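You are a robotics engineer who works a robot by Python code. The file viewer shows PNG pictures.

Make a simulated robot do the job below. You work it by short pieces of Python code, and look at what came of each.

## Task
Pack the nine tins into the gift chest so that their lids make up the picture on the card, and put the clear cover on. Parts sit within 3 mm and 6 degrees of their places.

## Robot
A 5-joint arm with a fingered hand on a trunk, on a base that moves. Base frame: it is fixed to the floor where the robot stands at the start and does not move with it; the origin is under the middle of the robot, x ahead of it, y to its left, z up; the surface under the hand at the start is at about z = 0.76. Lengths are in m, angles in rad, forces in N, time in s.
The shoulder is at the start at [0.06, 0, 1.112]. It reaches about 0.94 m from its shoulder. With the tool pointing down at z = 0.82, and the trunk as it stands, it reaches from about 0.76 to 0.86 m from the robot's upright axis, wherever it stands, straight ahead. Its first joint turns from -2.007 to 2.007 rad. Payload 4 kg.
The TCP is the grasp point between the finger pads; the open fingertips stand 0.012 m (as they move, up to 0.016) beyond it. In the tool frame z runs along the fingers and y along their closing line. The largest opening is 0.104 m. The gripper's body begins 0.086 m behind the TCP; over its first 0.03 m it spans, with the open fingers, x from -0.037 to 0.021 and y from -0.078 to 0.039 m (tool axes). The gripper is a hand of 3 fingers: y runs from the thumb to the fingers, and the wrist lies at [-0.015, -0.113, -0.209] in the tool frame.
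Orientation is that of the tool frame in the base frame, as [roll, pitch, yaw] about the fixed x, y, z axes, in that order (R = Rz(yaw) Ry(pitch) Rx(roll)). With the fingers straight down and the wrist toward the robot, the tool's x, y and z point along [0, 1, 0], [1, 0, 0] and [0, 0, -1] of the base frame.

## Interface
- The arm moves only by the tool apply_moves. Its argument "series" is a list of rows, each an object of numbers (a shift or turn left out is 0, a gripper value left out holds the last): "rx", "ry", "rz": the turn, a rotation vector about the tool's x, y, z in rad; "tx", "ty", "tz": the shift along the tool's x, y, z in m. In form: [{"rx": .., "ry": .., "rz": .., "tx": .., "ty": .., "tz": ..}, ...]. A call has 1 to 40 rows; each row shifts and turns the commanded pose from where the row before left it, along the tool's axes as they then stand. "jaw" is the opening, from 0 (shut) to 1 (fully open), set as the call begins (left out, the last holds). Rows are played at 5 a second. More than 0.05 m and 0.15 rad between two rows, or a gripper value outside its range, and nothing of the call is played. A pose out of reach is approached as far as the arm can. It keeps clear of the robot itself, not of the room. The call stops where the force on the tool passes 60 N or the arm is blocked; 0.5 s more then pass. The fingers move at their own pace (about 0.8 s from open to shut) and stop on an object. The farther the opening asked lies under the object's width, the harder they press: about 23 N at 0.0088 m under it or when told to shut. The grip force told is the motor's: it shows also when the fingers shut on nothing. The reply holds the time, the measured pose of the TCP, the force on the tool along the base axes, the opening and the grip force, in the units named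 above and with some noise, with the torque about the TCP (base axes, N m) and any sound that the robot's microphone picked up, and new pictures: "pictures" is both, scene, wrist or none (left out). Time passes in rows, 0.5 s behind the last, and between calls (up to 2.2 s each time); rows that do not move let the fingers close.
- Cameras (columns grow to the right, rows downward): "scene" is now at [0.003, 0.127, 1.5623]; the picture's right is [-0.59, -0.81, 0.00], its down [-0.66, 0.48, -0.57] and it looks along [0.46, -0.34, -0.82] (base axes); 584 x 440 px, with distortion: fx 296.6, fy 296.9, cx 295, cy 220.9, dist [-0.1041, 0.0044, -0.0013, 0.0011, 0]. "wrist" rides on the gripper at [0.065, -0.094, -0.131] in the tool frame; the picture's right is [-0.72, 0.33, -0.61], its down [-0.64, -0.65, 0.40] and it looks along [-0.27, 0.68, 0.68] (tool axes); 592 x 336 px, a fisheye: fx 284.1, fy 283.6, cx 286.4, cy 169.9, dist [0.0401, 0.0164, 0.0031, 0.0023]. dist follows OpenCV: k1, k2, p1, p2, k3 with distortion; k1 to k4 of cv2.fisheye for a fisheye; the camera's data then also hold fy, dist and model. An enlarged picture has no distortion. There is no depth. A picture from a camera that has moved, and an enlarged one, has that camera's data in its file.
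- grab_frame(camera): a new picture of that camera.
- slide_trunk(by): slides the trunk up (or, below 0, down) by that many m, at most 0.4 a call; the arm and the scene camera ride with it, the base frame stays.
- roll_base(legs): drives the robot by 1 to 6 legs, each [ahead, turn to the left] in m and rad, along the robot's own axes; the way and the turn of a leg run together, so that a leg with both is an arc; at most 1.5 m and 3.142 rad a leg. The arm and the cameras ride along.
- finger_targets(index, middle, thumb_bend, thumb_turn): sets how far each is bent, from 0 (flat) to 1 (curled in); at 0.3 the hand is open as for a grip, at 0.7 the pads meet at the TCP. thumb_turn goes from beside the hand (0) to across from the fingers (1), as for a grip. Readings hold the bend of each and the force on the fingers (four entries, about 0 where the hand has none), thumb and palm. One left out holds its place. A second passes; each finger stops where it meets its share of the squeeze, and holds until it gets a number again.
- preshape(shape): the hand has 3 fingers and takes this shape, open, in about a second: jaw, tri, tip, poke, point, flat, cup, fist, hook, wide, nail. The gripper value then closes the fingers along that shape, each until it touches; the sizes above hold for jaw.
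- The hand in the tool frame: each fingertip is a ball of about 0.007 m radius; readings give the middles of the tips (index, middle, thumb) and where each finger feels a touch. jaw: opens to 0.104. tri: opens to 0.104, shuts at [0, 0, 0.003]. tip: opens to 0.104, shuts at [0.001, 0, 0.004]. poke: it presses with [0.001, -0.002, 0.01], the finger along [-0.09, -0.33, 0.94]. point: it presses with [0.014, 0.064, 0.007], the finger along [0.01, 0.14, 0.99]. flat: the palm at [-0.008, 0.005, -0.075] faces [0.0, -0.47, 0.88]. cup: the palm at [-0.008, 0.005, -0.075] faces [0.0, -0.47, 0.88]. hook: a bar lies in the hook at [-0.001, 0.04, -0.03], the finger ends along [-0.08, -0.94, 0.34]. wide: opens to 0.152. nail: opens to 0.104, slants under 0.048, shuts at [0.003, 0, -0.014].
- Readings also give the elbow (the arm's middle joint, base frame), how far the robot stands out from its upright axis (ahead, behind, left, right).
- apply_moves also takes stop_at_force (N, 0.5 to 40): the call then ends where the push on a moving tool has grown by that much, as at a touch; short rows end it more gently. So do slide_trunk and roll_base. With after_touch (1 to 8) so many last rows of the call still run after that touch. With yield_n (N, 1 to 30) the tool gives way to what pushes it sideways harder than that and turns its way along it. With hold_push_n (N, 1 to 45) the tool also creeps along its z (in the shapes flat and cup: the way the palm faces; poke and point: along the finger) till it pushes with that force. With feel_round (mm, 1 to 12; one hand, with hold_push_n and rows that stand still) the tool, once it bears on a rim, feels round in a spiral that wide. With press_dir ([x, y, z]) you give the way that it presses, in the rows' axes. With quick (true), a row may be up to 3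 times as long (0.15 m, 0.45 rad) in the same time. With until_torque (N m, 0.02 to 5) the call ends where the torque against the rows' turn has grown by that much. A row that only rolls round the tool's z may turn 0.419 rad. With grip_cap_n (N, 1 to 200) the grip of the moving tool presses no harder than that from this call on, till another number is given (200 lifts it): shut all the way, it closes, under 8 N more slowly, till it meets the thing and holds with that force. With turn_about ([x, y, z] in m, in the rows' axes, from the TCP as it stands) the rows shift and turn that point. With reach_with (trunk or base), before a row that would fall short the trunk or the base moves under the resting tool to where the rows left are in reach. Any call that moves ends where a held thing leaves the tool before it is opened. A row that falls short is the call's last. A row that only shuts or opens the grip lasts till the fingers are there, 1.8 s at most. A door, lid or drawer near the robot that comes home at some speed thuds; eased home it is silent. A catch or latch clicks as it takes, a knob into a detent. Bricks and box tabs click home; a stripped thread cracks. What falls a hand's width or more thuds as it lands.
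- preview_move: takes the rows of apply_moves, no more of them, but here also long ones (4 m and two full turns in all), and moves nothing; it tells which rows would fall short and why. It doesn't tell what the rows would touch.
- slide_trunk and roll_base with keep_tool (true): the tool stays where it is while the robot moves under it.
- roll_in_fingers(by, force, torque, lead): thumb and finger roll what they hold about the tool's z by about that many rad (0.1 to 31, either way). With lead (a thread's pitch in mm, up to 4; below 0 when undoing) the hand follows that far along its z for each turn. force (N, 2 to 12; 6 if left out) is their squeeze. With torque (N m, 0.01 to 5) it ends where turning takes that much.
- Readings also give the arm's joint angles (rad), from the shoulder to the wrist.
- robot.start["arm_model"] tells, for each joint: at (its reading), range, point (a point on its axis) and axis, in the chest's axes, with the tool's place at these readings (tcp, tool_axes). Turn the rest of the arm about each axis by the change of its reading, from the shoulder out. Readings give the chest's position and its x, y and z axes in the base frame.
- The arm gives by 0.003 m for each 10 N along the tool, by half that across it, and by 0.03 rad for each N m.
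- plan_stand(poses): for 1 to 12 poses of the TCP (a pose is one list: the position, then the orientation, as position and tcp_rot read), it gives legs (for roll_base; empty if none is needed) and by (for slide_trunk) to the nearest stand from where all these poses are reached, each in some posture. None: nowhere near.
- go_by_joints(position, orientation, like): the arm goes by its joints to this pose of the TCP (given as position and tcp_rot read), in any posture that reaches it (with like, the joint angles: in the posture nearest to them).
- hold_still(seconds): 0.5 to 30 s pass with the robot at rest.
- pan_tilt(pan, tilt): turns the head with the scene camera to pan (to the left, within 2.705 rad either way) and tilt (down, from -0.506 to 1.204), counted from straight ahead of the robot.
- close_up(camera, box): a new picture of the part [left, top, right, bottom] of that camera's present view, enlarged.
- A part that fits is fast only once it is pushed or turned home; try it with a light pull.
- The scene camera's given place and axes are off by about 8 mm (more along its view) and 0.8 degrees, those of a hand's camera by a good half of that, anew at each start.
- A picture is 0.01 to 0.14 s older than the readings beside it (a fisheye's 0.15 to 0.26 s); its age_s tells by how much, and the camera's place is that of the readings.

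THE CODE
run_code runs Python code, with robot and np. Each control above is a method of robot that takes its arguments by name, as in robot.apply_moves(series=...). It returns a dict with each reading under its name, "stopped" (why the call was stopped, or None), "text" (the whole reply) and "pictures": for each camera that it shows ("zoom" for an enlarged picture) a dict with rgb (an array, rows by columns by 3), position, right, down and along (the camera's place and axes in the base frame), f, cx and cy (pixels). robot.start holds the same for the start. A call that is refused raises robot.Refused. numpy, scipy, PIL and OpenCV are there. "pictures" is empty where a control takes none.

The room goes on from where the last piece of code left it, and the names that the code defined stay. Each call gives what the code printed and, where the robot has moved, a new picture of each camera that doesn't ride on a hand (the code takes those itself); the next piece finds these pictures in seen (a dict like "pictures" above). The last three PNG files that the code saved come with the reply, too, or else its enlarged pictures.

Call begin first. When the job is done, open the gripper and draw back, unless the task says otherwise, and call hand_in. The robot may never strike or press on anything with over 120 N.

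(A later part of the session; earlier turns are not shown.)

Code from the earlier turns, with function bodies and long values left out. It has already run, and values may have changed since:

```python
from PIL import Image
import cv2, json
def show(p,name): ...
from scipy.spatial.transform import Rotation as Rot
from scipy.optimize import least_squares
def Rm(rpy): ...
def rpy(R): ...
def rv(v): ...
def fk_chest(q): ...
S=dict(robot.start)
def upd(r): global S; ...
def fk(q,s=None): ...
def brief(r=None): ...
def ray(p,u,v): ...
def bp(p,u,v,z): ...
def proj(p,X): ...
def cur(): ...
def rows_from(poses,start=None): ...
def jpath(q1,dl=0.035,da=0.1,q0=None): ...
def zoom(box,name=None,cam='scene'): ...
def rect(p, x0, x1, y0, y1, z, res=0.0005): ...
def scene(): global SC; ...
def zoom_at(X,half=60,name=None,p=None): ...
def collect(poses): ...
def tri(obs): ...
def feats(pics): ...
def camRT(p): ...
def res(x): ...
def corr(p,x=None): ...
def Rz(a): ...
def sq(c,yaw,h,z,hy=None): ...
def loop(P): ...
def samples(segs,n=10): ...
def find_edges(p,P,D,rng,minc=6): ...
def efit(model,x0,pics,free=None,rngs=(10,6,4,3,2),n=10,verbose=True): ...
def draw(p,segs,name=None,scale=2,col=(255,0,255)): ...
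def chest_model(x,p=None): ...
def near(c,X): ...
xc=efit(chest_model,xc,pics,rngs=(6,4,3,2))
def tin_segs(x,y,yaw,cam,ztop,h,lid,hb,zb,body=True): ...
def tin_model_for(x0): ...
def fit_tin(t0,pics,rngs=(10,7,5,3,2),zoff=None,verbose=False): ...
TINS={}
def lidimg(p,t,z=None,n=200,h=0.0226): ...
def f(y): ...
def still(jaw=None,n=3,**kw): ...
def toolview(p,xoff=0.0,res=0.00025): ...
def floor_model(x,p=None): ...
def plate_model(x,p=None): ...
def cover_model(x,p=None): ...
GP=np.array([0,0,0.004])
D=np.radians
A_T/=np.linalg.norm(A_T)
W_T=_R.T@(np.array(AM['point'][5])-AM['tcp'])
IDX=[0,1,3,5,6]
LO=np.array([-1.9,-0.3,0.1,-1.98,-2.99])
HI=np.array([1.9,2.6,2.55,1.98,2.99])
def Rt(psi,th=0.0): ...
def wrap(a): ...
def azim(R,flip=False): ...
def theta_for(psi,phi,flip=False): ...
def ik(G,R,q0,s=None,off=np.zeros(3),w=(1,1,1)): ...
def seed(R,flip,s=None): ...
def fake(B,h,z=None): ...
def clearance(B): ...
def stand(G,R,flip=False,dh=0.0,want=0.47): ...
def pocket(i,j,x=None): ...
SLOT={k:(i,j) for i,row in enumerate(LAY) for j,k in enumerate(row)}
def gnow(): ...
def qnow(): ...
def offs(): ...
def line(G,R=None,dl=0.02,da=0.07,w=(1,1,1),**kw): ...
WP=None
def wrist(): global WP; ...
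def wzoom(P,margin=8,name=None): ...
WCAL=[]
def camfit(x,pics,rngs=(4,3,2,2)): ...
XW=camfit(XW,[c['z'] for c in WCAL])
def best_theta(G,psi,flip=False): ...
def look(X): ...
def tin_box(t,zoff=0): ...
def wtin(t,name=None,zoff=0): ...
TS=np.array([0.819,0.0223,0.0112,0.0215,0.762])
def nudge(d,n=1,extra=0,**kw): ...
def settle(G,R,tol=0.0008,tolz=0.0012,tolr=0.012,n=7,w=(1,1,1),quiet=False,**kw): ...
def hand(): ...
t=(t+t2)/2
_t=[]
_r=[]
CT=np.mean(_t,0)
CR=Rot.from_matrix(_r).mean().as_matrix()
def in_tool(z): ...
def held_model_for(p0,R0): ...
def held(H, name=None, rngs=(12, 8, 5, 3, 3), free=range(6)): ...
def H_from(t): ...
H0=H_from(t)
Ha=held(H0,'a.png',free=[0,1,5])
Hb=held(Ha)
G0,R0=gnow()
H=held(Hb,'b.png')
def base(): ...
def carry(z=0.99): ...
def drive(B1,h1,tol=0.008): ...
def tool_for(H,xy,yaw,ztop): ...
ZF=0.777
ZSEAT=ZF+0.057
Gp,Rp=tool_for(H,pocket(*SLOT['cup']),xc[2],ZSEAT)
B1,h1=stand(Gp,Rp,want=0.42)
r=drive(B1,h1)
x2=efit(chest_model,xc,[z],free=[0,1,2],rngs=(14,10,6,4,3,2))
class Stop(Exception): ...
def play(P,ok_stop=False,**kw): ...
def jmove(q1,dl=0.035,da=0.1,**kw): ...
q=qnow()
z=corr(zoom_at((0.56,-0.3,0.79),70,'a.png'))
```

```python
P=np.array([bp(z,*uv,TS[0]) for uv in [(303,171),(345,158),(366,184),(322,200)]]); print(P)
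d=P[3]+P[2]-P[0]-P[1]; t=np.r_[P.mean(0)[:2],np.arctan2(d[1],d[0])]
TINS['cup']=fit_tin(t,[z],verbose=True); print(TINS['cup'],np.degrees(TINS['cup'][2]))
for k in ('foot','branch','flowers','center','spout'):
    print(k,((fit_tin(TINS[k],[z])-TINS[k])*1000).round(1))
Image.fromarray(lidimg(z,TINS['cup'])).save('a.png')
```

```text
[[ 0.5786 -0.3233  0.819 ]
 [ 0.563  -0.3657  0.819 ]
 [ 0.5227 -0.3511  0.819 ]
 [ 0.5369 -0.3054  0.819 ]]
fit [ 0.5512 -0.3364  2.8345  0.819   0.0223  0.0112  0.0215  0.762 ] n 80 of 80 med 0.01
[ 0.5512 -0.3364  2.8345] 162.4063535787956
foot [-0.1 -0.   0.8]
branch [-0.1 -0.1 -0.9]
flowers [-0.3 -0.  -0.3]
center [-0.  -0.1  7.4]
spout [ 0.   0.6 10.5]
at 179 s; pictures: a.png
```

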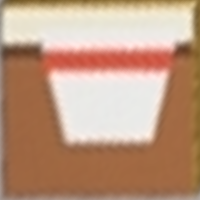

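```python
def to_pose(G,R,flip=False,**kw):
    q,ep,er=ik(np.array(G),R,seed(R,flip),off=offs())
    if ep>0.001: raise RuntimeError(f'reach {ep} {q}')
    P=jpath(q); zmin=min(p[2] for p,_ in P)
    if zmin<min(G[2],S['position'][2])-0.03: raise RuntimeError(f'dips {zmin}')
    return jmove(q,**kw)
def goto_pick(k,phi,quarter=0,depth=0.010,flip=False,want=0.45,jaw=0.6):
    t=TINS[k]; psi=t[2]+quarter*np.pi/2; th=theta_for(psi,D(phi),flip); R=Rt(psi,th); G=np.r_[t[:2],TS[0]-depth]
    print('psi',np.degrees(wrap(psi)).round(1),'theta',np.degrees(th).round(1))
    B1,h1=stand(G,R,flip,want=want); B,h=base()
    if np.linalg.norm(B-B1)>0.01 or abs(wrap(h-h1))>0.05: carry(); drive(B1,h1)
    th=best_theta(G,psi,flip); R=Rt(psi,th); look(G); still(jaw=jaw,n=1)
    to_pose(G+[0,0,0.13],R,flip); line(G+[0,0,0.04],R); settle(G+[0,0,0.035],R,tol=0.0015,tolz=0.003)
    t2=wtin(t,'a.png'); return t,t2,R
def grasp(t,R,depth=0.010,cap=12):
    G=np.r_[t[:2],TS[0]-depth]
    settle(G+[0,0,depth+0.012],R,tol=0.0012,tolz=0.003,quiet=True); line(G,R,dl=0.005,stop_at_force=6); settle(G,R,tol=0.001)
    still(jaw=0.47,n=2); r=still(jaw=0.0,n=5,grip_cap_n=cap); hand(); print(r.get('touch'))
    H=held(H_from(t),free=[0,1,5]); return held(H,'b.png')
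t,t2,R=goto_pick('cup',-30,quarter=2)
H=grasp((t+t2)/2,R)
def rel(H,H0): return ((H[0]-H0[0])*1000).round(1),np.degrees(Rot.from_matrix(H[1]@H0[1].T).as_rotvec()).round(2)
G0,_=gnow(); line(G0+[0,0,0.006],dl=0.003); H0=H
for i in range(3):
    upd(robot.hold_still(seconds=5)); H=held(H); hand()
```

```text
psi -17.6 theta -9.5
stand B [-0.0227 -0.0102] h -30.0 dW 0.485 q [-0.0002  0.8361  1.7872 -0.1457 -0.2722] err 0.0 [ 0.01 -0.    0.  ] clear [0.3535 0.6006 0.7578]
drove [[0.0, -0.591], [0.245, 0.0], [0.0, 0.589]] None err mm [ 0.6 -1.7] deg -0.06 odo [-0.0239, -0.0107, -0.526] chest [-0.0221 -0.0119] -0.5247
at [ 0.5505 -0.3373  0.845 ] err mm [-0.7 -1.   1. ] rot deg [ 0.   -0.04 -0.15] tries 1
fit [ 0.5518 -0.3366  2.836   0.819   0.0223  0.0112  0.0215  0.762 ] n 68 of 80 med 0.31
moved mm [ 0.5 -0.2] deg 0.08
at [ 0.5517 -0.3359  0.8084] err mm [ 0.2  0.5 -0.6] rot deg [-0.11 -0.    0.02] tries 0
grip 0.0397 11.8 ff [5.0, 5.9, 0.0, 0.0, 10.8, 0.0] tips [[0.0084, 0.0272, 0.0036], [-0.0081, 0.028, 0.0037], [0.0, -0.0274, 0.0032]] F [-0.7, 0.4, 0.3]
[[0.0082, 0.0222, 0.0033], [-0.0086, 0.0217, 0.0042], [-0.001, -0.0235, 0.0035]]
held change mm [1.3 0.5 0. ] deg [ 0.    0.   -0.65]
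held change mm [ 0.3 -0.3  0.7] deg [-0.04 -0.85  0.08]
held change mm [-0.4  0.6 -0.4] deg [0.26 0.05 0.77]
grip 0.04 11.4 ff [4.8, 5.9, 0.1, 0.1, 10.8, 0.1] tips [[0.0095, 0.0272, 0.0032], [-0.0086, 0.0272, 0.004], [-0.0002, -0.0282, 0.0031]] F [-0.6, 0.0, -0.5]
held change mm [-0.1  0.  -0.5] deg [0.03 0.78 0.01]
grip 0.0381 12.2 ff [5.0, 6.1, 0.1, 0.0, 11.1, 0.1] tips [[0.0095, 0.0272, 0.0032], [-0.0086, 0.0272, 0.004], [0.0001, -0.028, 0.0039]] F [0.8, 0.0, -0.7]
held change mm [-2.1  0.6 -1.4] deg [ 0.27 -1.72 -2.37]
grip 0.0379 12.2 ff [5.5, 5.4, 0.1, 0.0, 10.8, 0.0] tips [[0.0082, 0.027, 0.0039], [-0.0086, 0.0272, 0.004], [0.0001, -0.028, 0.0039]] F [0.6, -0.8, -1.1]
at 214 s; pictures: scene, a.png, b.png
```

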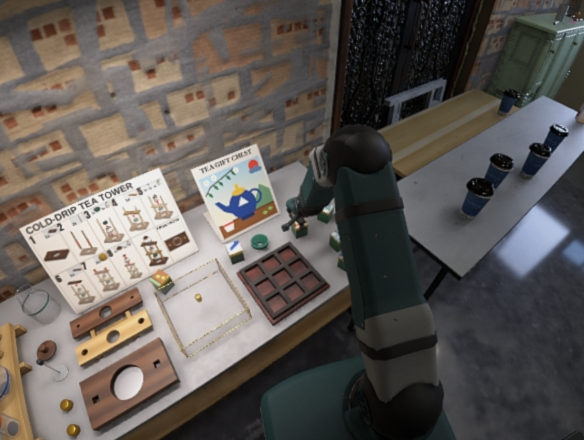

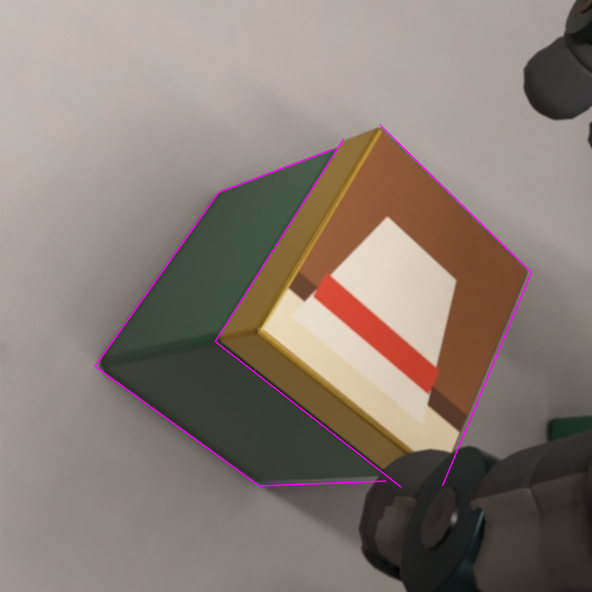

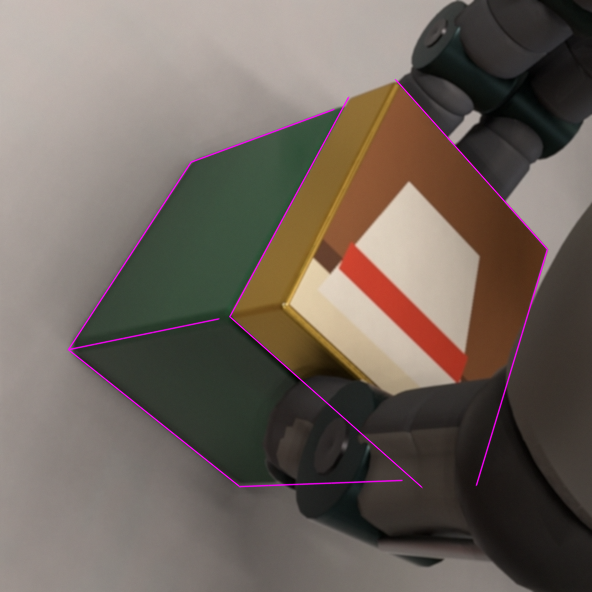

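```python
ims=[]
for i in range(3):
    H=held(H,'c.png'); ims.append(np.array(Image.open('c.png'))); print(rel(H,H0)); r=upd(robot.hold_still(seconds=4)); hand(); print(r.get('touch'),r['bend'],r['stopped'])
Image.fromarray(np.hstack(ims)).save('a.png')
```

```text
held change mm [-0.  0. -0.] deg [-0.02  0.01 -0.01]
(array([-0.8,  2.5,  2.5]), array([ 1.12, -0.55,  1.43]))
grip 0.0399 11.8 ff [5.7, 5.8, 0.0, 0.1, 11.5, 0.1] tips [[0.0097, 0.0274, 0.0041], [-0.0086, 0.0272, 0.004], [-0.0011, -0.0283, 0.003]] F [-0.3, 0.1, -1.1]
[[0.0076, 0.0214, 0.0035], [-0.0094, 0.0213, 0.0041], [-0.0005, -0.0233, 0.0031]] [0.55, 0.55, 0.55, 1.0] None
held change mm [ 2.3 -0.4  1.9] deg [-0.96  1.16  2.39]
(array([-0.6,  0.4,  0.6]), array([-0.43,  0.43, -0.72]))
grip 0.0399 12.5 ff [5.1, 5.5, 0.0, 0.0, 10.6, 0.1] tips [[0.0087, 0.0265, 0.0048], [-0.0086, 0.0272, 0.004], [0.0006, -0.0282, 0.0029]] F [0.4, -0.1, -0.1]
[[0.0083, 0.0223, 0.0039], [-0.0094, 0.0223, 0.0041], [0.0, -0.0233, 0.0028]] [0.55, 0.55, 0.55, 1.0] None
held change mm [ 0.  -0.3 -0.1] deg [ 0.26  0.14 -0.92]
(array([-0.3,  0.4,  0.6]), array([-0.4 ,  0.16,  0.21]))
grip 0.0395 12.0 ff [4.9, 5.6, 0.0, 0.1, 10.5, 0.0] tips [[0.009, 0.0276, 0.0041], [-0.0086, 0.0272, 0.004], [0.0006, -0.0282, 0.0029]] F [0.0, -0.1, -0.9]
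[[0.0088, 0.0225, 0.0033], [-0.0088, 0.022, 0.0039], [0.0001, -0.023, 0.0033]] [0.55, 0.55, 0.55, 1.0] None
at 226 s; pictures: scene, c.png, a.png
```

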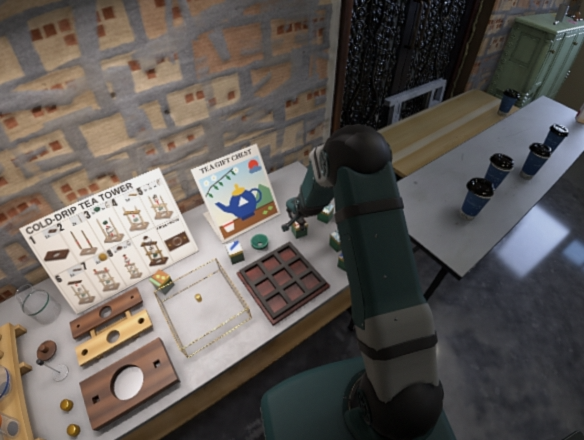

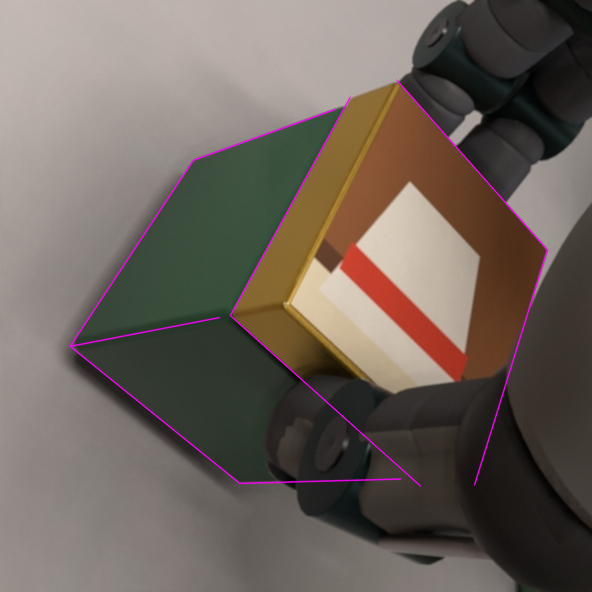

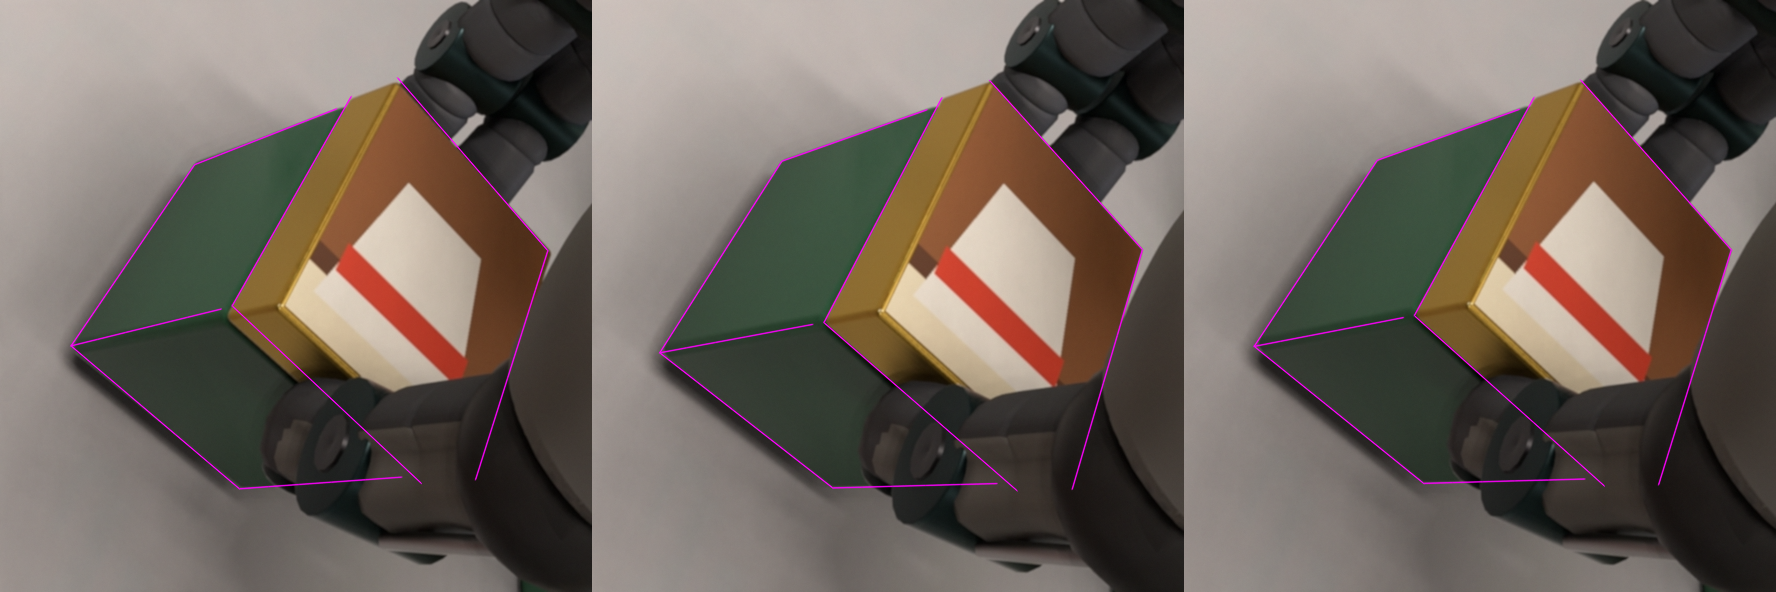

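```python
G0,R0=gnow()
for d in ([0.045,-0.02,0],[0,0,0],[0.045,-0.02,0.0],[0,0,0.02],[0.045,-0.02,0.0],[0,0,0]):
    line(G0+d,R0,dl=0.03); H=held(H,rngs=(6,4,3,3)); print('   ',rel(H,H0),S['grip_width'],S['finger forces'])
```

```text
held change mm [-0.1 -0.1 -0.1] deg [ 0.05 -0.12  0.31]
    (array([-0.2,  0.4,  0.6]), array([-0.34,  0.11, -0.13])) 0.0395 [5.0, 5.6, 0.0, 0.1, 10.5, 0.0]
held change mm [-0.1  0.  -0.2] deg [-0.03 -0.06  0.02]
    (array([-0.2,  0.5,  0.8]), array([-0.28,  0.14, -0.15])) 0.0395 [4.9, 5.6, 0.0, 0.0, 10.5, 0.1]
held change mm [-0. -0. -0.] deg [-0.02  0.01 -0.02]
    (array([-0.2,  0.6,  0.8]), array([-0.29,  0.16, -0.13])) 0.0395 [4.9, 5.7, 0.0, 0.0, 10.6, 0.0]
held change mm [-0.1  0.1 -0.2] deg [-0.06  0.25 -0.05]
    (array([-0.3,  0.7,  1.1]), array([-0.53,  0.22, -0.04])) 0.0395 [5.0, 5.6, 0.0, 0.0, 10.5, 0.1]
held change mm [ 0.1 -0.1  0.2] deg [ 0.08 -0.25  0.06]
    (array([-0.2,  0.6,  0.8]), array([-0.29,  0.15, -0.14])) 0.0395 [4.9, 5.6, 0.1, 0.1, 10.5, 0.0]
held change mm [-0.  0. -0.] deg [-0.03 -0.04  0.03]
    (array([-0.2,  0.6,  0.8]), array([-0.26,  0.18, -0.18])) 0.0395 [5.0, 5.6, 0.1, 0.0, 10.5, 0.0]
at 231 s; pictures: scene, 285_zoom.png, 288_zoom.png, 291_zoom.png
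```

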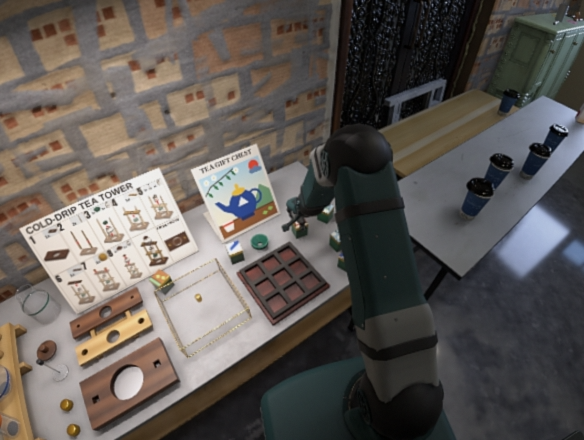

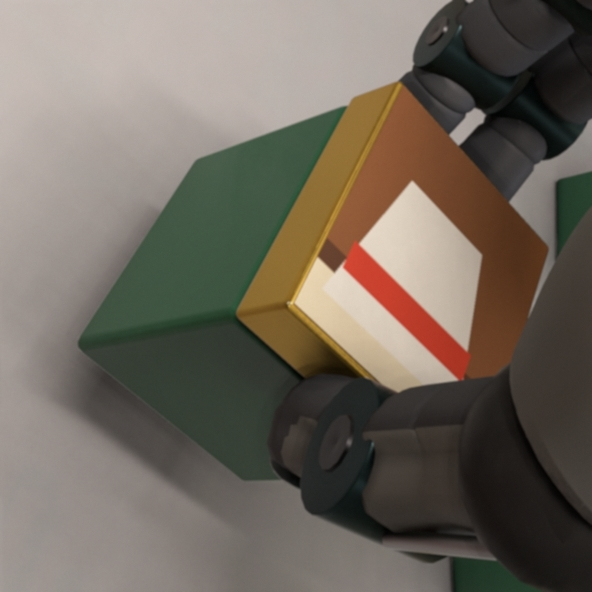

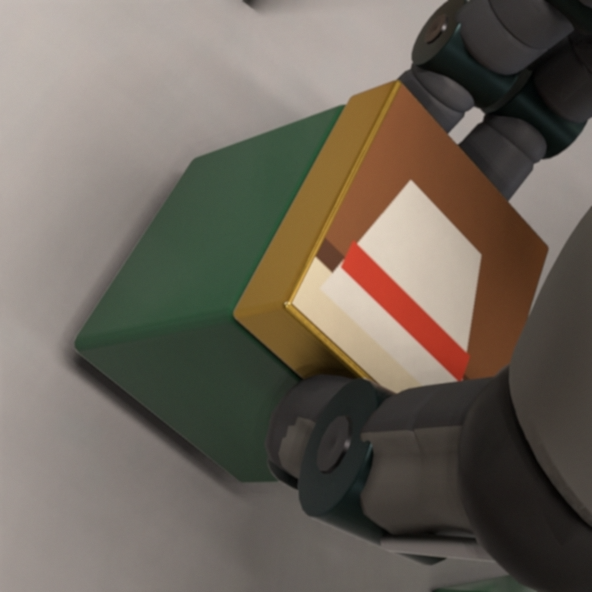

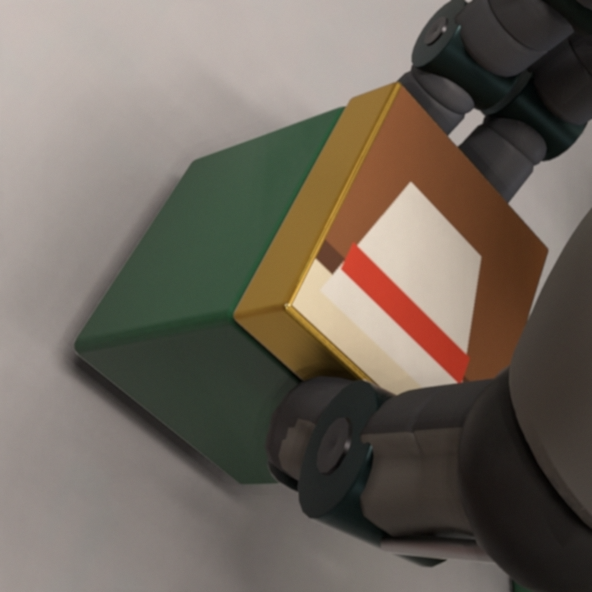

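```python
def ik_up(G,u,q0,off):
    def f(y):
        q=np.zeros(7); q[IDX]=y; p,Rq=fk(q); return np.r_[(p+off+Rq@GP-G)*200,(Rq@u-[0,0,1])]
    r=least_squares(f,np.clip(np.array(q0,float)[IDX],LO+1e-4,HI-1e-4),bounds=(LO,HI)); q=np.zeros(7); q[IDX]=r.x
    return q,np.linalg.norm(r.fun[:3])/200,np.linalg.norm(r.fun[3:])
def swing_path(G,dl=0.02):
    G0,R0=gnow(); u=R0.T@[0,0,1]; q=qnow(); off=offs(); G=np.array(G,float); n=int(max(1,np.ceil(np.linalg.norm(G-G0)/dl))); P=[fk(q)]
    for k in range(1,n+1):
        q,ep,er=ik_up(G0+(G-G0)*k/n,u,q,off); P.append(fk(q))
        if ep>0.002 or er>0.03: raise RuntimeError(f'swing out of reach {ep} {er} {q}')
    return P
def swing(G,dl=0.02): return play(swing_path(G,dl))
ZC=0.935
def drive2(B1,h1,z=ZC):
    # drive in steps, the arm keeping the hand above the table
    B1=np.array(B1); G0,_=gnow()
    if G0[2]<z-0.01: line([G0[0],G0[1],z],dl=0.015)
    def step(a,t):
        B,h=base(); Be=B+a*np.array([np.cos(h),np.sin(h)]); he=h+t; loc=[]
        for b,hh in ((B,h),(Be,he)):
            y=np.clip(b[1]-0.1,-0.33,0.08); loc.append(Rz(hh)[:2,:2].T@(np.array([0.47+0.11*y,y])-b)-[0.06,0])
        ang=np.clip(np.mean([np.arctan2(l[1],l[0]) for l in loc]),-1.8,0.75); rad=np.clip(np.mean([np.linalg.norm(l) for l in loc]),0.47,0.72)
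        l=np.array([0.06+rad*np.cos(ang),rad*np.sin(ang)]); Ga=B+Rz(h)[:2,:2]@l; Gb=Be+Rz(he)[:2,:2]@l
        for g in (Ga,Gb):
            if g[0]>0.64+0.11*g[1] or g[1]>0.42: raise RuntimeError(f'hand too far {g}')
        if min(clearance(Be).min(),clearance((B+Be)/2).min())<0.328: raise RuntimeError(f'base {Be} {clearance(Be)}')
        if np.linalg.norm(gnow()[0]-[*Ga,z])>0.03: swing([*Ga,z])
        r=upd(robot.roll_base(legs=[[float(a),float(t)]]))
        if r['stopped']: raise Stop(r['text'])
    def turn(ht):
        while True:
            d=wrap(ht-base()[1]); n=int(np.ceil(abs(d)/0.5))
            if abs(d)<0.006: return
            step(0,d/n)
            if n==1: return
    B,h=base(); d=B1-B
    if np.linalg.norm(d)>0.004:
        a=np.arctan2(d[1],d[0]); a=a if -1.2<a<=1.94 else wrap(a+np.pi); turn(a)
        while True:
            B,h=base(); L=(B1-B)@[np.cos(h),np.sin(h)]; n=int(np.ceil(abs(L)/0.25)); step(L/n,0)
            if n==1: break
    turn(h1); B,h=base(); print('drove: err mm',((B-B1)*1000).round(1),'deg',np.degrees(wrap(h-h1)).round(2),'grip',S['grip_width'])
def flip_to(G,R,flip):
    qt,ep,er=ik(np.array(G),R,seed(R,flip),off=offs()); assert ep<0.001,(ep,qt)
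    G0,_=gnow(); q=qnow(); off=offs(); s0=q[1]+q[3]+q[5]; s1=qt[1]+qt[3]+qt[5]; r0=q[6]; n=int(max(abs(qt[6]-r0)/0.085,abs(s1-s0)/0.06,np.linalg.norm(G-G0)/0.015))+1; P=[fk(q)]
    for k in range(1,n+1):
        a=k/n; mk=lambda y:np.array([y[0],y[1],0,y[2],0,s0+(s1-s0)*a-y[1]-y[2],r0+(qt[6]-r0)*a])
        def f(y):
            p,Rq=fk(mk(y)); return p+off+Rq@GP-(G0+(G-G0)*a)
        s=least_squares(f,q[[0,1,3]],bounds=(LO[:3],HI[:3])); q=mk(s.x); P.append(fk(q))
        assert np.linalg.norm(s.fun)<0.002 and abs(q[5])<1.99,(k,q,s.fun)
    print('flip to',qt[IDX],'err deg',np.degrees(er).round(2)); return play(P)
Gp,Rp=tool_for(H,pocket(*SLOT['cup']),xc[2],ZSEAT); B1,h1=stand(Gp,Rp,True,want=0.5)
drive2(B1,h1); H=held(H,rngs=(6,4,3,3))
look(np.r_[xc[:2],0.79])
swing([0.44,-0.12,ZC])
flip_to(np.r_[Gp[:2]+0.03*np.array([np.cos(h1),np.sin(h1)]),0.92],Rp,True); brief(); H=held(H,'a.png',rngs=(6,4,3,3)); show(WP,'b.png')
```

```text
stand B [-0.0267  0.044 ] h -18.6 dW 0.5 q [-0.0002  0.8314  1.7355  1.2502  2.8697] err 0.0 [-0.01  0.    0.01] clear [0.3633 0.6548 0.7044]
drove: err mm [-0.9 -0.4] deg -0.25 grip 0.0388
held change mm [-0.9  0.4 -0. ] deg [0.03 0.15 0.31]
flip to [-0.0053  0.6981  1.6268  1.4921  2.871 ] err deg [-0.05  0.02  0.05]
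{'stopped': None, 'time_s': 283.0, 'position': [0.4192, -0.1106, 0.9243], 'tcp_rot': [3.133, 0.167, -1.677], 'force': [-0.3, -1.0, -1.0], 'grip_width': 0.0388, 'gripper_force': 12.4, 'joint angles': [-0.007, 0.696, 0.0, 1.628, 0.0, 1.491, 2.869], 'robot x, y, heading': [-0.0252, 0.0413, -0.328]}
held change mm [ 0.  -0.  -0.1] deg [-0.14  0.04  0.11]
at 283 s; pictures: scene, a.png, b.png
```

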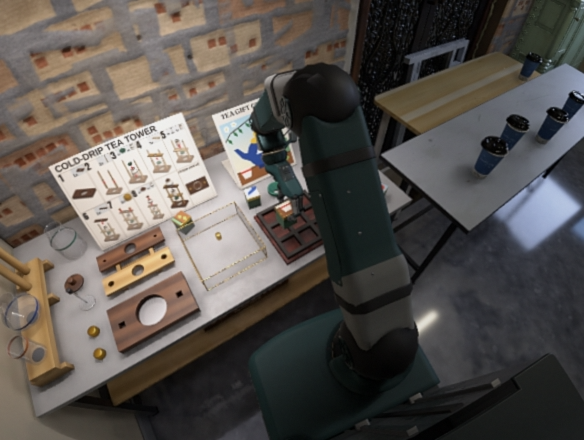

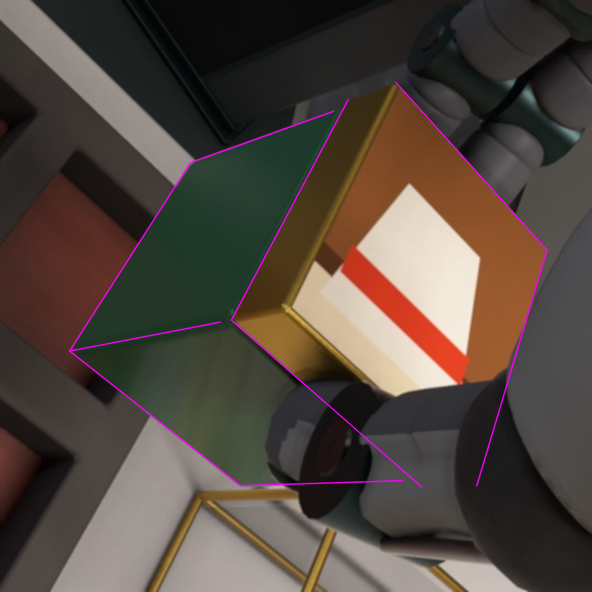

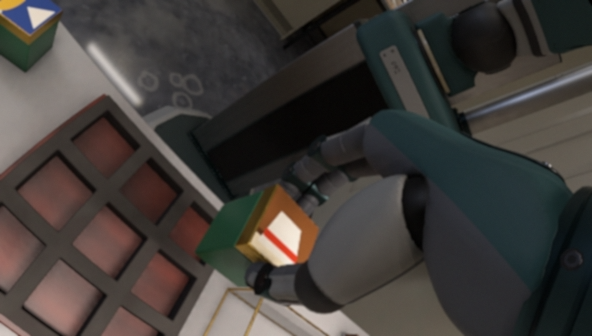

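```python
def tool_true():
    wrist(); Rc,tc=camRT(WP); R=Rc@CR.T; return tc-R@CT,R
def tin_world(H):
    p,R=tool_true(); return p+R@H[0],R@H[1]
def tin_err(H,xy,yaw,quiet=False):
    o,Rw=tin_world(H); b=o-0.057*Rw[:,2]; e=Rot.from_matrix(Rw@Rz(yaw).T).as_rotvec()
    if not quiet: print('tin bottom off mm',((b[:2]-xy)*1000).round(1),'z',b[2].round(4),'rot deg',np.degrees(e).round(2),'F',S['force'])
    return b,e
def align(H,xy,yaw,zb,tol=0.0007,n=8,**kw):
    for i in range(n):
        b,e=tin_err(H,xy,yaw,True); d=np.r_[xy,zb]-b
        if np.linalg.norm(d[:2])<tol and abs(d[2])<0.002: break
        if abs(d[2])<0.001: d[2]=0
        r=nudge(d*(0.55 if np.linalg.norm(d)<0.004 else 0.9),n=int(np.linalg.norm(d)/0.005)+1,**kw)
        if r['stopped']: raise Stop(r['stopped'])
    return tin_err(H,xy,yaw)
def scene_tin(H,name=None):
    o,Rw=tin_world(H); scene(); z=corr(zoom_at(o-[0,0,0.03],49)); m=held_model_for(o,Rw); x=efit(m,np.zeros(6),[z],free=[0,1,5],rngs=(5,4,3,2),verbose=False)
    print('scene says tin is off by mm',(Rw@x[:3]*1000).round(1),'deg',np.degrees(x[5]).round(2))
    if name: draw(z,m(np.zeros(6),z)+chest_model(xc),name,scale=2)
xy=pocket(*SLOT['cup']); Gp,Rp=tool_for(H,xy,xc[2],xc[3]+0.057+0.005)
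line(Gp+[0,0,0.03],Rp,dl=0.012); settle(Gp+[0,0,0.01],Rp,tol=0.002,tolz=0.003)
align(H,xy,xc[2],xc[3]+0.005); scene_tin(H,'a.png'); show(WP,'b.png')
```

```text
at [ 0.3936 -0.1023  0.8573] err mm [ 1.6 -0.4  1.4] rot deg [-0.51  0.47  0.05] tries 1
tin bottom off mm [-0.2  0.1] z 0.7994 rot deg [-0.61  0.31  0.24] F [0.4, 0.8, -0.2]
scene says tin is off by mm [-2.1  2.4 -0. ] deg -0.87
at 287 s; pictures: scene, a.png, b.png
```

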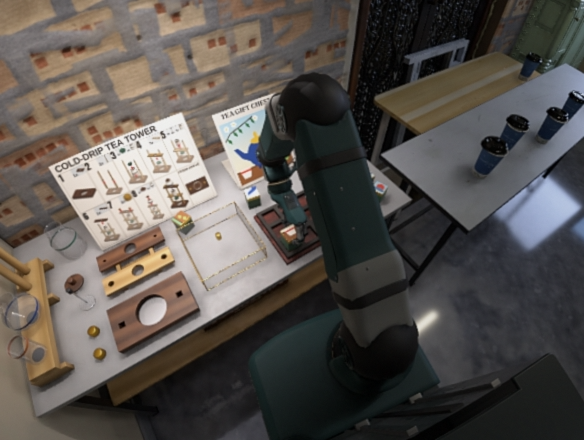

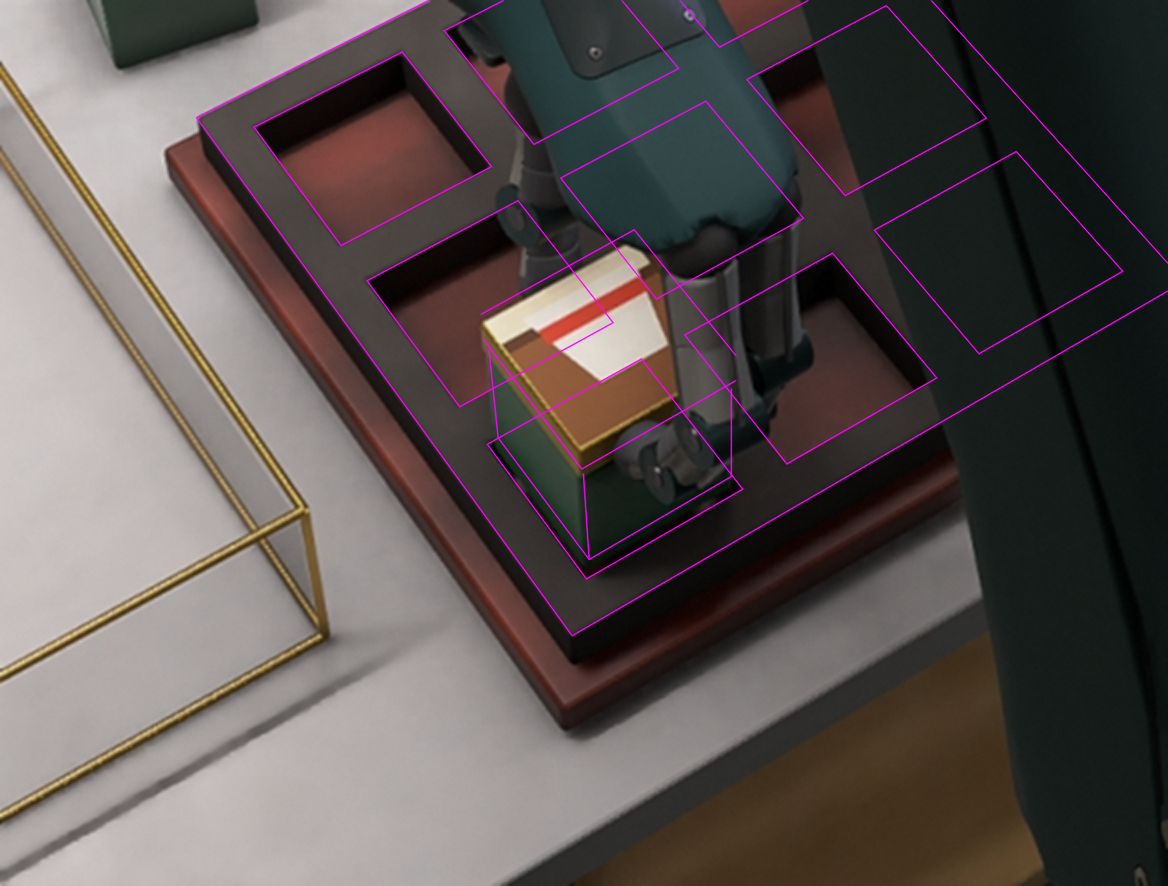

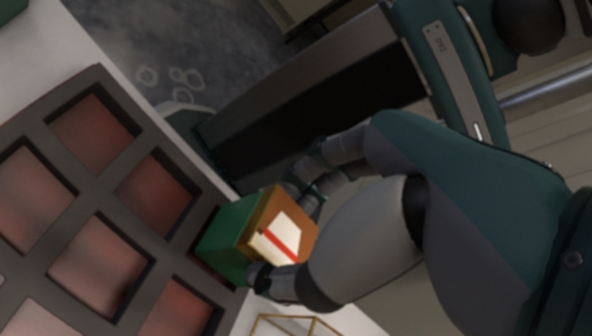

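```python
HANDPOLY=np.array([(240,262),(296,255),(322,210),(288,210),(274,180),(310,133),(372,106),(460,112),(600,170),(600,345),(305,345),(302,318),(243,300)],np.int32)
def occluded(P,cam,boxes,m=0.001):
    occ=np.zeros(len(P),bool)
    for o,Rb in boxes:
        a=(P-o)@Rb; d=(cam-o)@Rb-a; lo=np.array([-0.0225-m,-0.0225-m,-0.057-m]); hi=np.array([0.0225+m,0.0225+m,m])
        with np.errstate(divide='ignore',invalid='ignore'): t1=(lo-a)/d; t2=(hi-a)/d
        occ|=(np.maximum(np.minimum(t1,t2).max(1),0)<np.minimum(np.maximum(t1,t2).min(1),1))
    return occ
PLACED={}
def wchest(H=None,name=None,free=(0,1,2,3)):
    boxes=[(np.r_[v[:2],ZSEAT],Rz(v[2])) for v in PLACED.values()]
    if H is not None: boxes.append(tin_world(H))
    wrist(); w=corr(WP,XW); P,Dd=samples(chest_model(xc),10); uv=proj(w,P)
    vis=~occluded(P,w['position'],boxes)&(uv[:,0]>5)&(uv[:,1]>5)&(uv[:,1]<331)&(uv[:,0]<587)&np.array([cv2.pointPolygonTest(HANDPOLY,(float(u),float(v)),False)<0 for u,v in uv])
    a=uv[vis].min(0)-5; b=uv[vis].max(0)+5; z=corr(zoom([max(a[0],0),max(a[1],0),min(b[0],592),min(b[1],336)],None,'wrist'),XW); x=xc.copy(); free=list(free)
    for rng in (7,5,3,3):
        P,Dd=samples(chest_model(x),10); e,n,ok=find_edges(z,P,Dd,rng,minc=3); ok&=vis
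        def f(y):
            xx=x.copy(); xx[free]=y; return ((proj(z,samples(chest_model(xx),10)[0])-e)*n).sum(1)[ok]
        s=least_squares(f,x[free],loss='cauchy',f_scale=0.7,x_scale=0.001); x[free]=s.x
    print('wrist sees chest off by mm/mrad',((x-xc)[:4]*1000).round(1),'n',ok.sum(),'med',np.median(abs(s.fun)).round(2))
    if name: draw(z,chest_model(x),name,scale=1)
    return x
x=wchest(H,'a.png')
o,Rw=tin_world(H); scene(); zs=corr(zoom_at(o-[0,0,0.03],49)); 
P=(tin_box([0,0,0],-TS[0]))@Rw.T+o; wrist(); zw=corr(wzoom(P),XW)
m=held_model_for(o,Rw); x=efit(m,np.zeros(6),[zs,zw],rngs=(7,5,4,3,3),n=14); print(Rw@x[:3])
Image.fromarray(np.hstack([draw(zs,m(x,zs),scale=2)[:886,200:1000],draw(zw,m(x,zw),scale=2)[150:1036]])).save('b.png')
```

```text
wrist sees chest off by mm/mrad [ 1.8 -0.3  2.   0.1] n 210 med 0.26
fit [-0.002   0.001  -0.0017 -0.0068 -0.0284 -0.0146] n 174 of 252 med 1.11
[-0.0019  0.0012 -0.0017]
at 287 s; pictures: a.png, b.png
```

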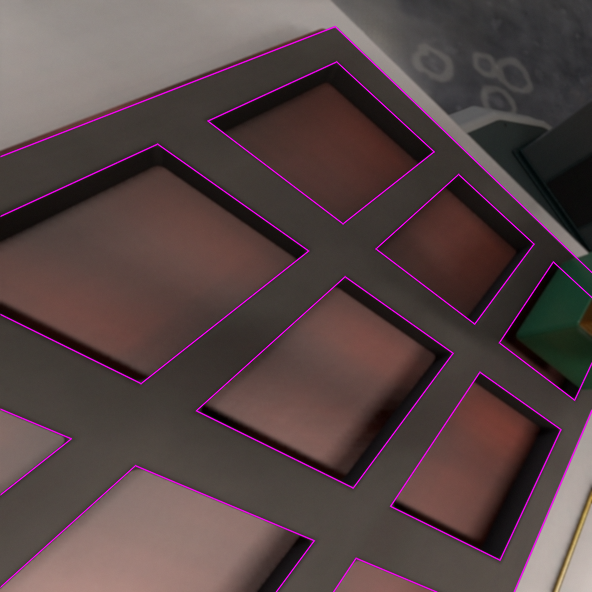

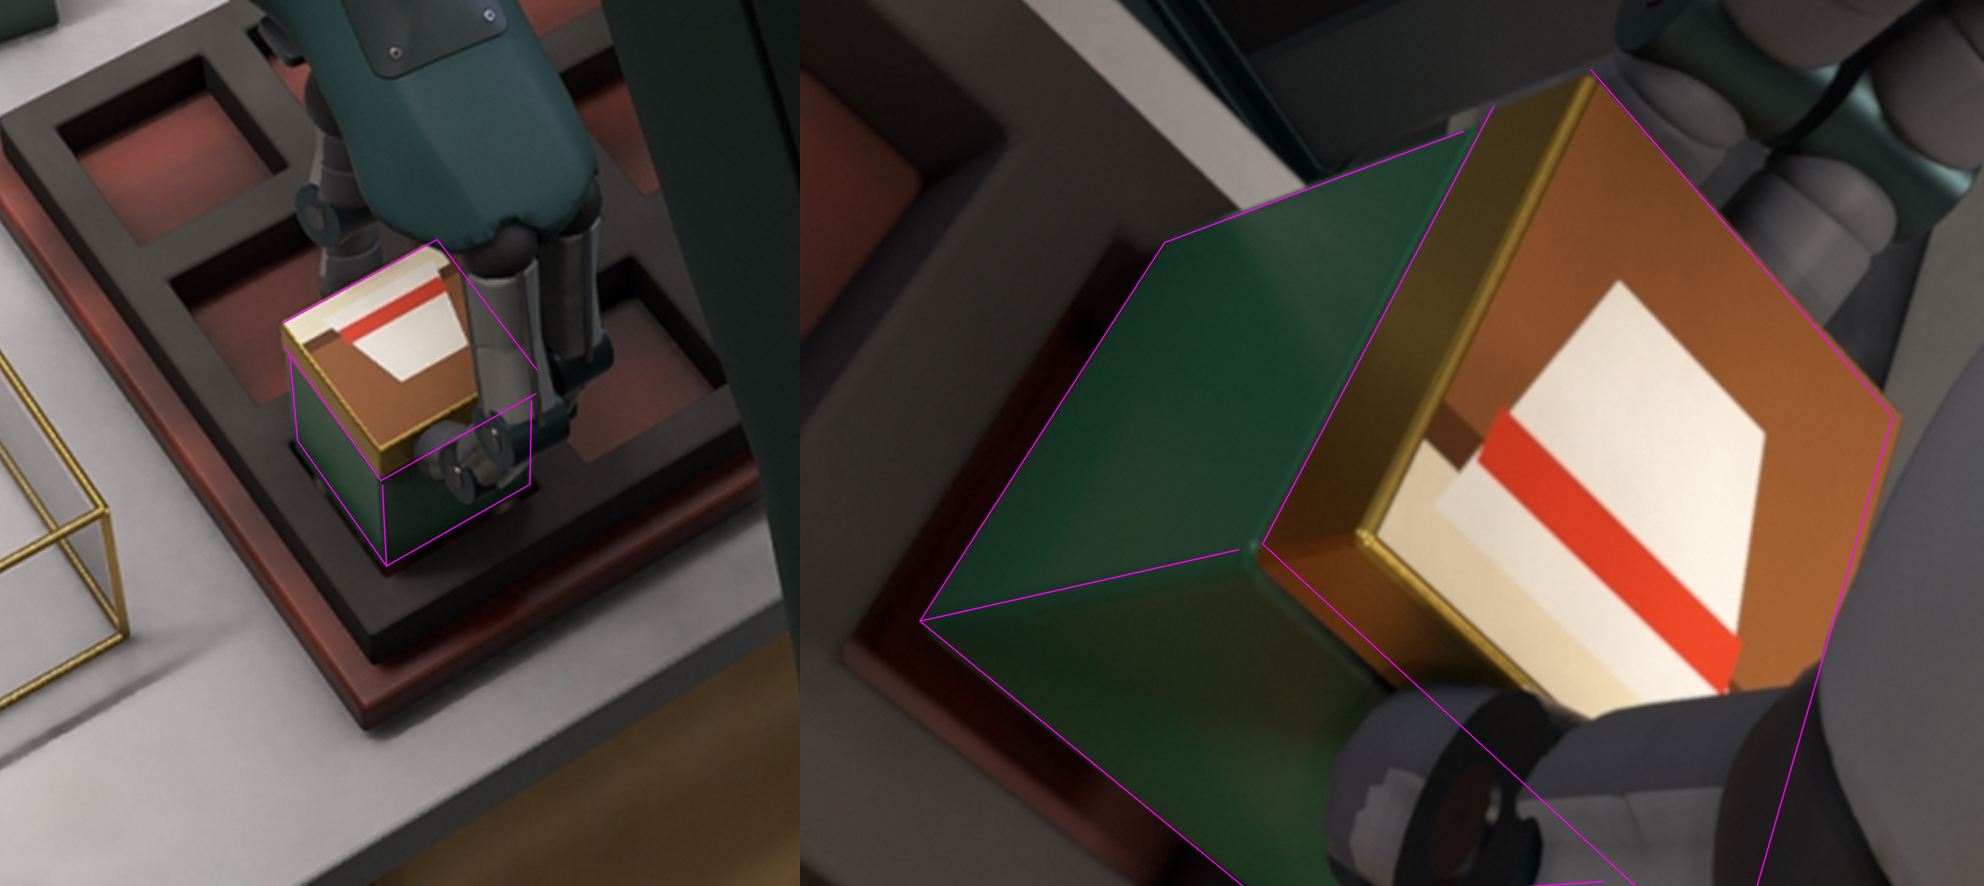

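```python
wrist(); zfl=zoom([0,60,230,336],None,'wrist')
def joint_cal(x,pics,rngs=(6,4,3,2)):
    x=np.array(x,float)
    def cm(x):
        c=xc.copy(); c[[0,1,3]]+=x[6:9]; return samples(chest_model(c),8)
    for rng in rngs:
        obs=[]; P,Dd=cm(x)
        for p in pics:
            q=corr(p,x[:6]); e,n,ok=find_edges(q,P,Dd,rng,minc=3); c=(P-q['position'])@q['along']; obs.append((e,n,ok&(c>0.03)))
        f=lambda x:np.concatenate([(((proj(corr(p,x[:6]),cm(x)[0])-e)*n).sum(1))[ok] for p,(e,n,ok) in zip(pics,obs)])
        s=least_squares(f,x,loss='cauchy',f_scale=0.7,x_scale=0.01); x=s.x
    print(x,len(s.fun),np.median(abs(s.fun))); return x
xx=joint_cal(np.r_[XW,0.0005,0,0],[c['z'] for c in WCAL]+[zfl,zfl]); print(XW)
```

```text
[-0.0058  0.0042 -0.0021 -0.0007 -0.0064  0.0064  0.0009 -0.0003 -0.0003] 1763 0.46877164821367434
[-0.0054  0.0046 -0.0025 -0.0007 -0.0059  0.0053]
at 287 s; pictures: 343_zoom.png
```

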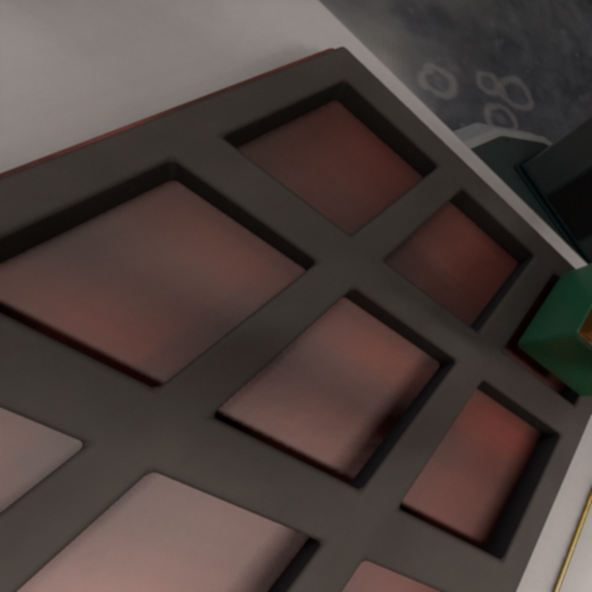

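```python
XW=xx[:6].copy()
H=held(H,rngs=(7,5,4,3,3)); x=wchest(H); xy=pocket(*SLOT['cup'],x)
align(H,xy,xc[2],x[3]+0.004); x=wchest(H); print('pocket shift',(pocket(*SLOT['cup'],x)-xy)*1000)
def down(dz,f=4,step=0.002):
    n=int(np.ceil(dz/step)); r=nudge([0,0,-dz],n=n,stop_at_force=f)
    if r['stopped']: print('  ',r['stopped'])
    if r['stopped'] and 'left the tool' in r['stopped']: raise Stop(r['stopped'])
    return r
r=down(0.010); tin_err(H,xy,xc[2])
if not r['stopped']:
    r=down(0.016); tin_err(H,xy,xc[2])
H2=held(H,'a.png',rngs=(7,5,4,3,3)); hand(); scene(); zoom_at(np.r_[xy,0.8],49,'b.png');
```

```text
held change mm [-0.8 -0.1 -0.3] deg [-0.1  -0.21 -0.09]
wrist sees chest off by mm/mrad [ 0.9 -0.2  1.5 -0.5] n 206 med 0.26
tin bottom off mm [-0.1  0.5] z 0.7973 rot deg [-0.74  0.28  0.19] F [0.8, 0.0, -0.4]
wrist sees chest off by mm/mrad [ 1.3 -1.1  1.  -1.5] n 214 med 0.26
pocket shift [ 0.4875 -0.9046]
tin bottom off mm [-0.9  1.2] z 0.7897 rot deg [-0.71  0.2   0.38] F [-0.6, -1.6, 0.1]
   stopped in row 8: the force on the tool changed by as much as was asked; the commanded pose now lies on the row's line, as far along as the tool got
tin bottom off mm [1.  0.9] z 0.7794 rot deg [-0.55  0.03  0.5 ] F [-0.6, -1.3, -0.7]
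held change mm [-2.4  1.8 -3. ] deg [ 0.84 -0.33 -0.45]
grip 0.039 12.3 ff [5.6, 5.3, 0.0, 0.0, 10.9, 0.0] tips [[0.009, 0.0266, 0.0044], [-0.0092, 0.0265, 0.0044], [-0.0001, -0.0266, 0.0028]] F [-0.6, -1.3, -0.7]
at 292 s; pictures: scene, a.png, b.png
```

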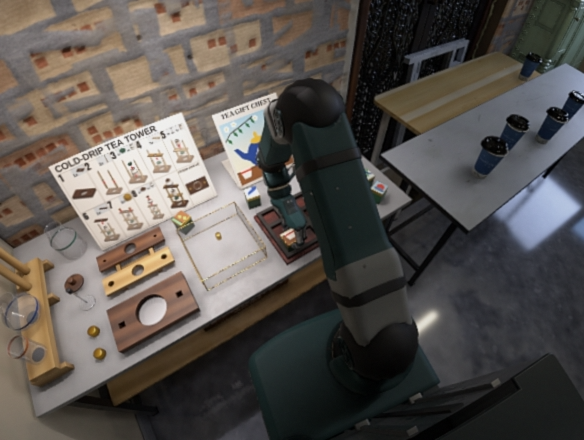

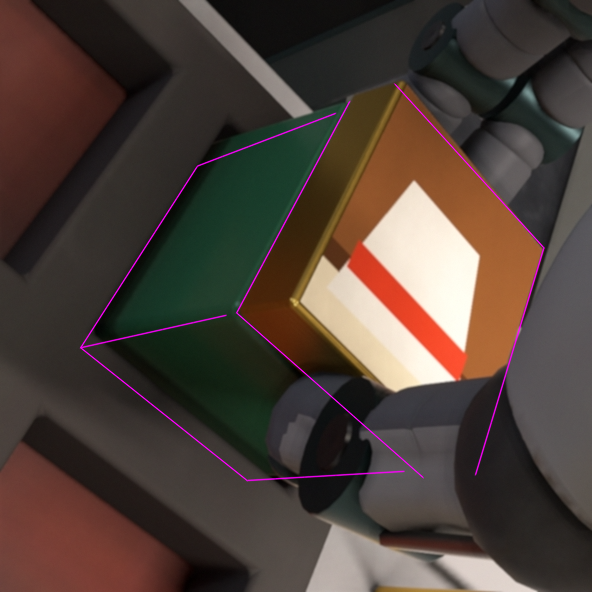

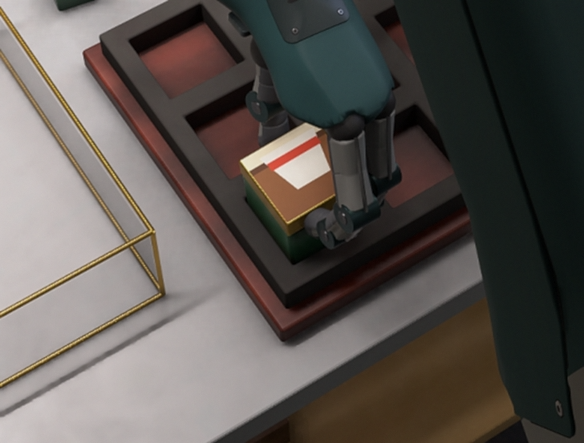

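```python
def release(jaw=0.52,up=0.05):
    still(jaw=jaw,n=3); print('open',S['grip_width'],S['finger forces'],S['force'])
    nudge([0,0,0.015],n=3,stop_at_force=8); G0,_=gnow(); line(G0+[0,0,up-0.015],dl=0.015)
def lid_model_for():
    cache={}
    def model(x,p):
        T,L,B0,B1,vis=tin_segs(x[0],x[1],x[2],np.array(p['position']),x[3],TS[1],TS[2],TS[3],x[3]-0.03); vis=cache.setdefault(id(p),vis); segs=[]
        for i in range(4):
            j=(i+1)%4
            if vis[i]<0.0: segs.append((T[i],T[j]))
            if vis[i]>0.12: segs.append((L[i],L[j]))
            if vis[i]*vis[j]<0: segs+=[(B0[j],B1[j]),(T[j],L[j])]
        return segs
    return model
def check_seat(k,name='a.png'):
    xy=pocket(*SLOT[k]); x0=np.r_[xy,xc[2],ZSEAT]; scene(); zs=corr(zoom_at(np.r_[xy,0.81],49)); wrist(); zw=corr(wzoom(tin_box(x0,ZSEAT-TS[0]),12),XW)
    m=lid_model_for(); x=efit(m,x0,[zs,zw],rngs=(10,7,5,3,3),verbose=False); print(k,'seat off mm',((x-x0)[[0,1,3]]*1000).round(1),'deg',np.degrees(x[2]-x0[2]).round(1))
    Image.fromarray(np.hstack([draw(zs,m(x,zs),scale=1)[:443],draw(zw,m(x,zw),scale=1)[75:518]])).save(name); PLACED[k]=x[:3]; return x
release(up=0.06); x=check_seat('cup')
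```

```text
open 0.0535 [0.1, 0.0, 0.0, 0.1, 0.2, 0.1] [0.2, -1.2, 0.2]
cup seat off mm [-0.2  0.8  0.1] deg -0.2
at 295 s; pictures: scene, a.png
```

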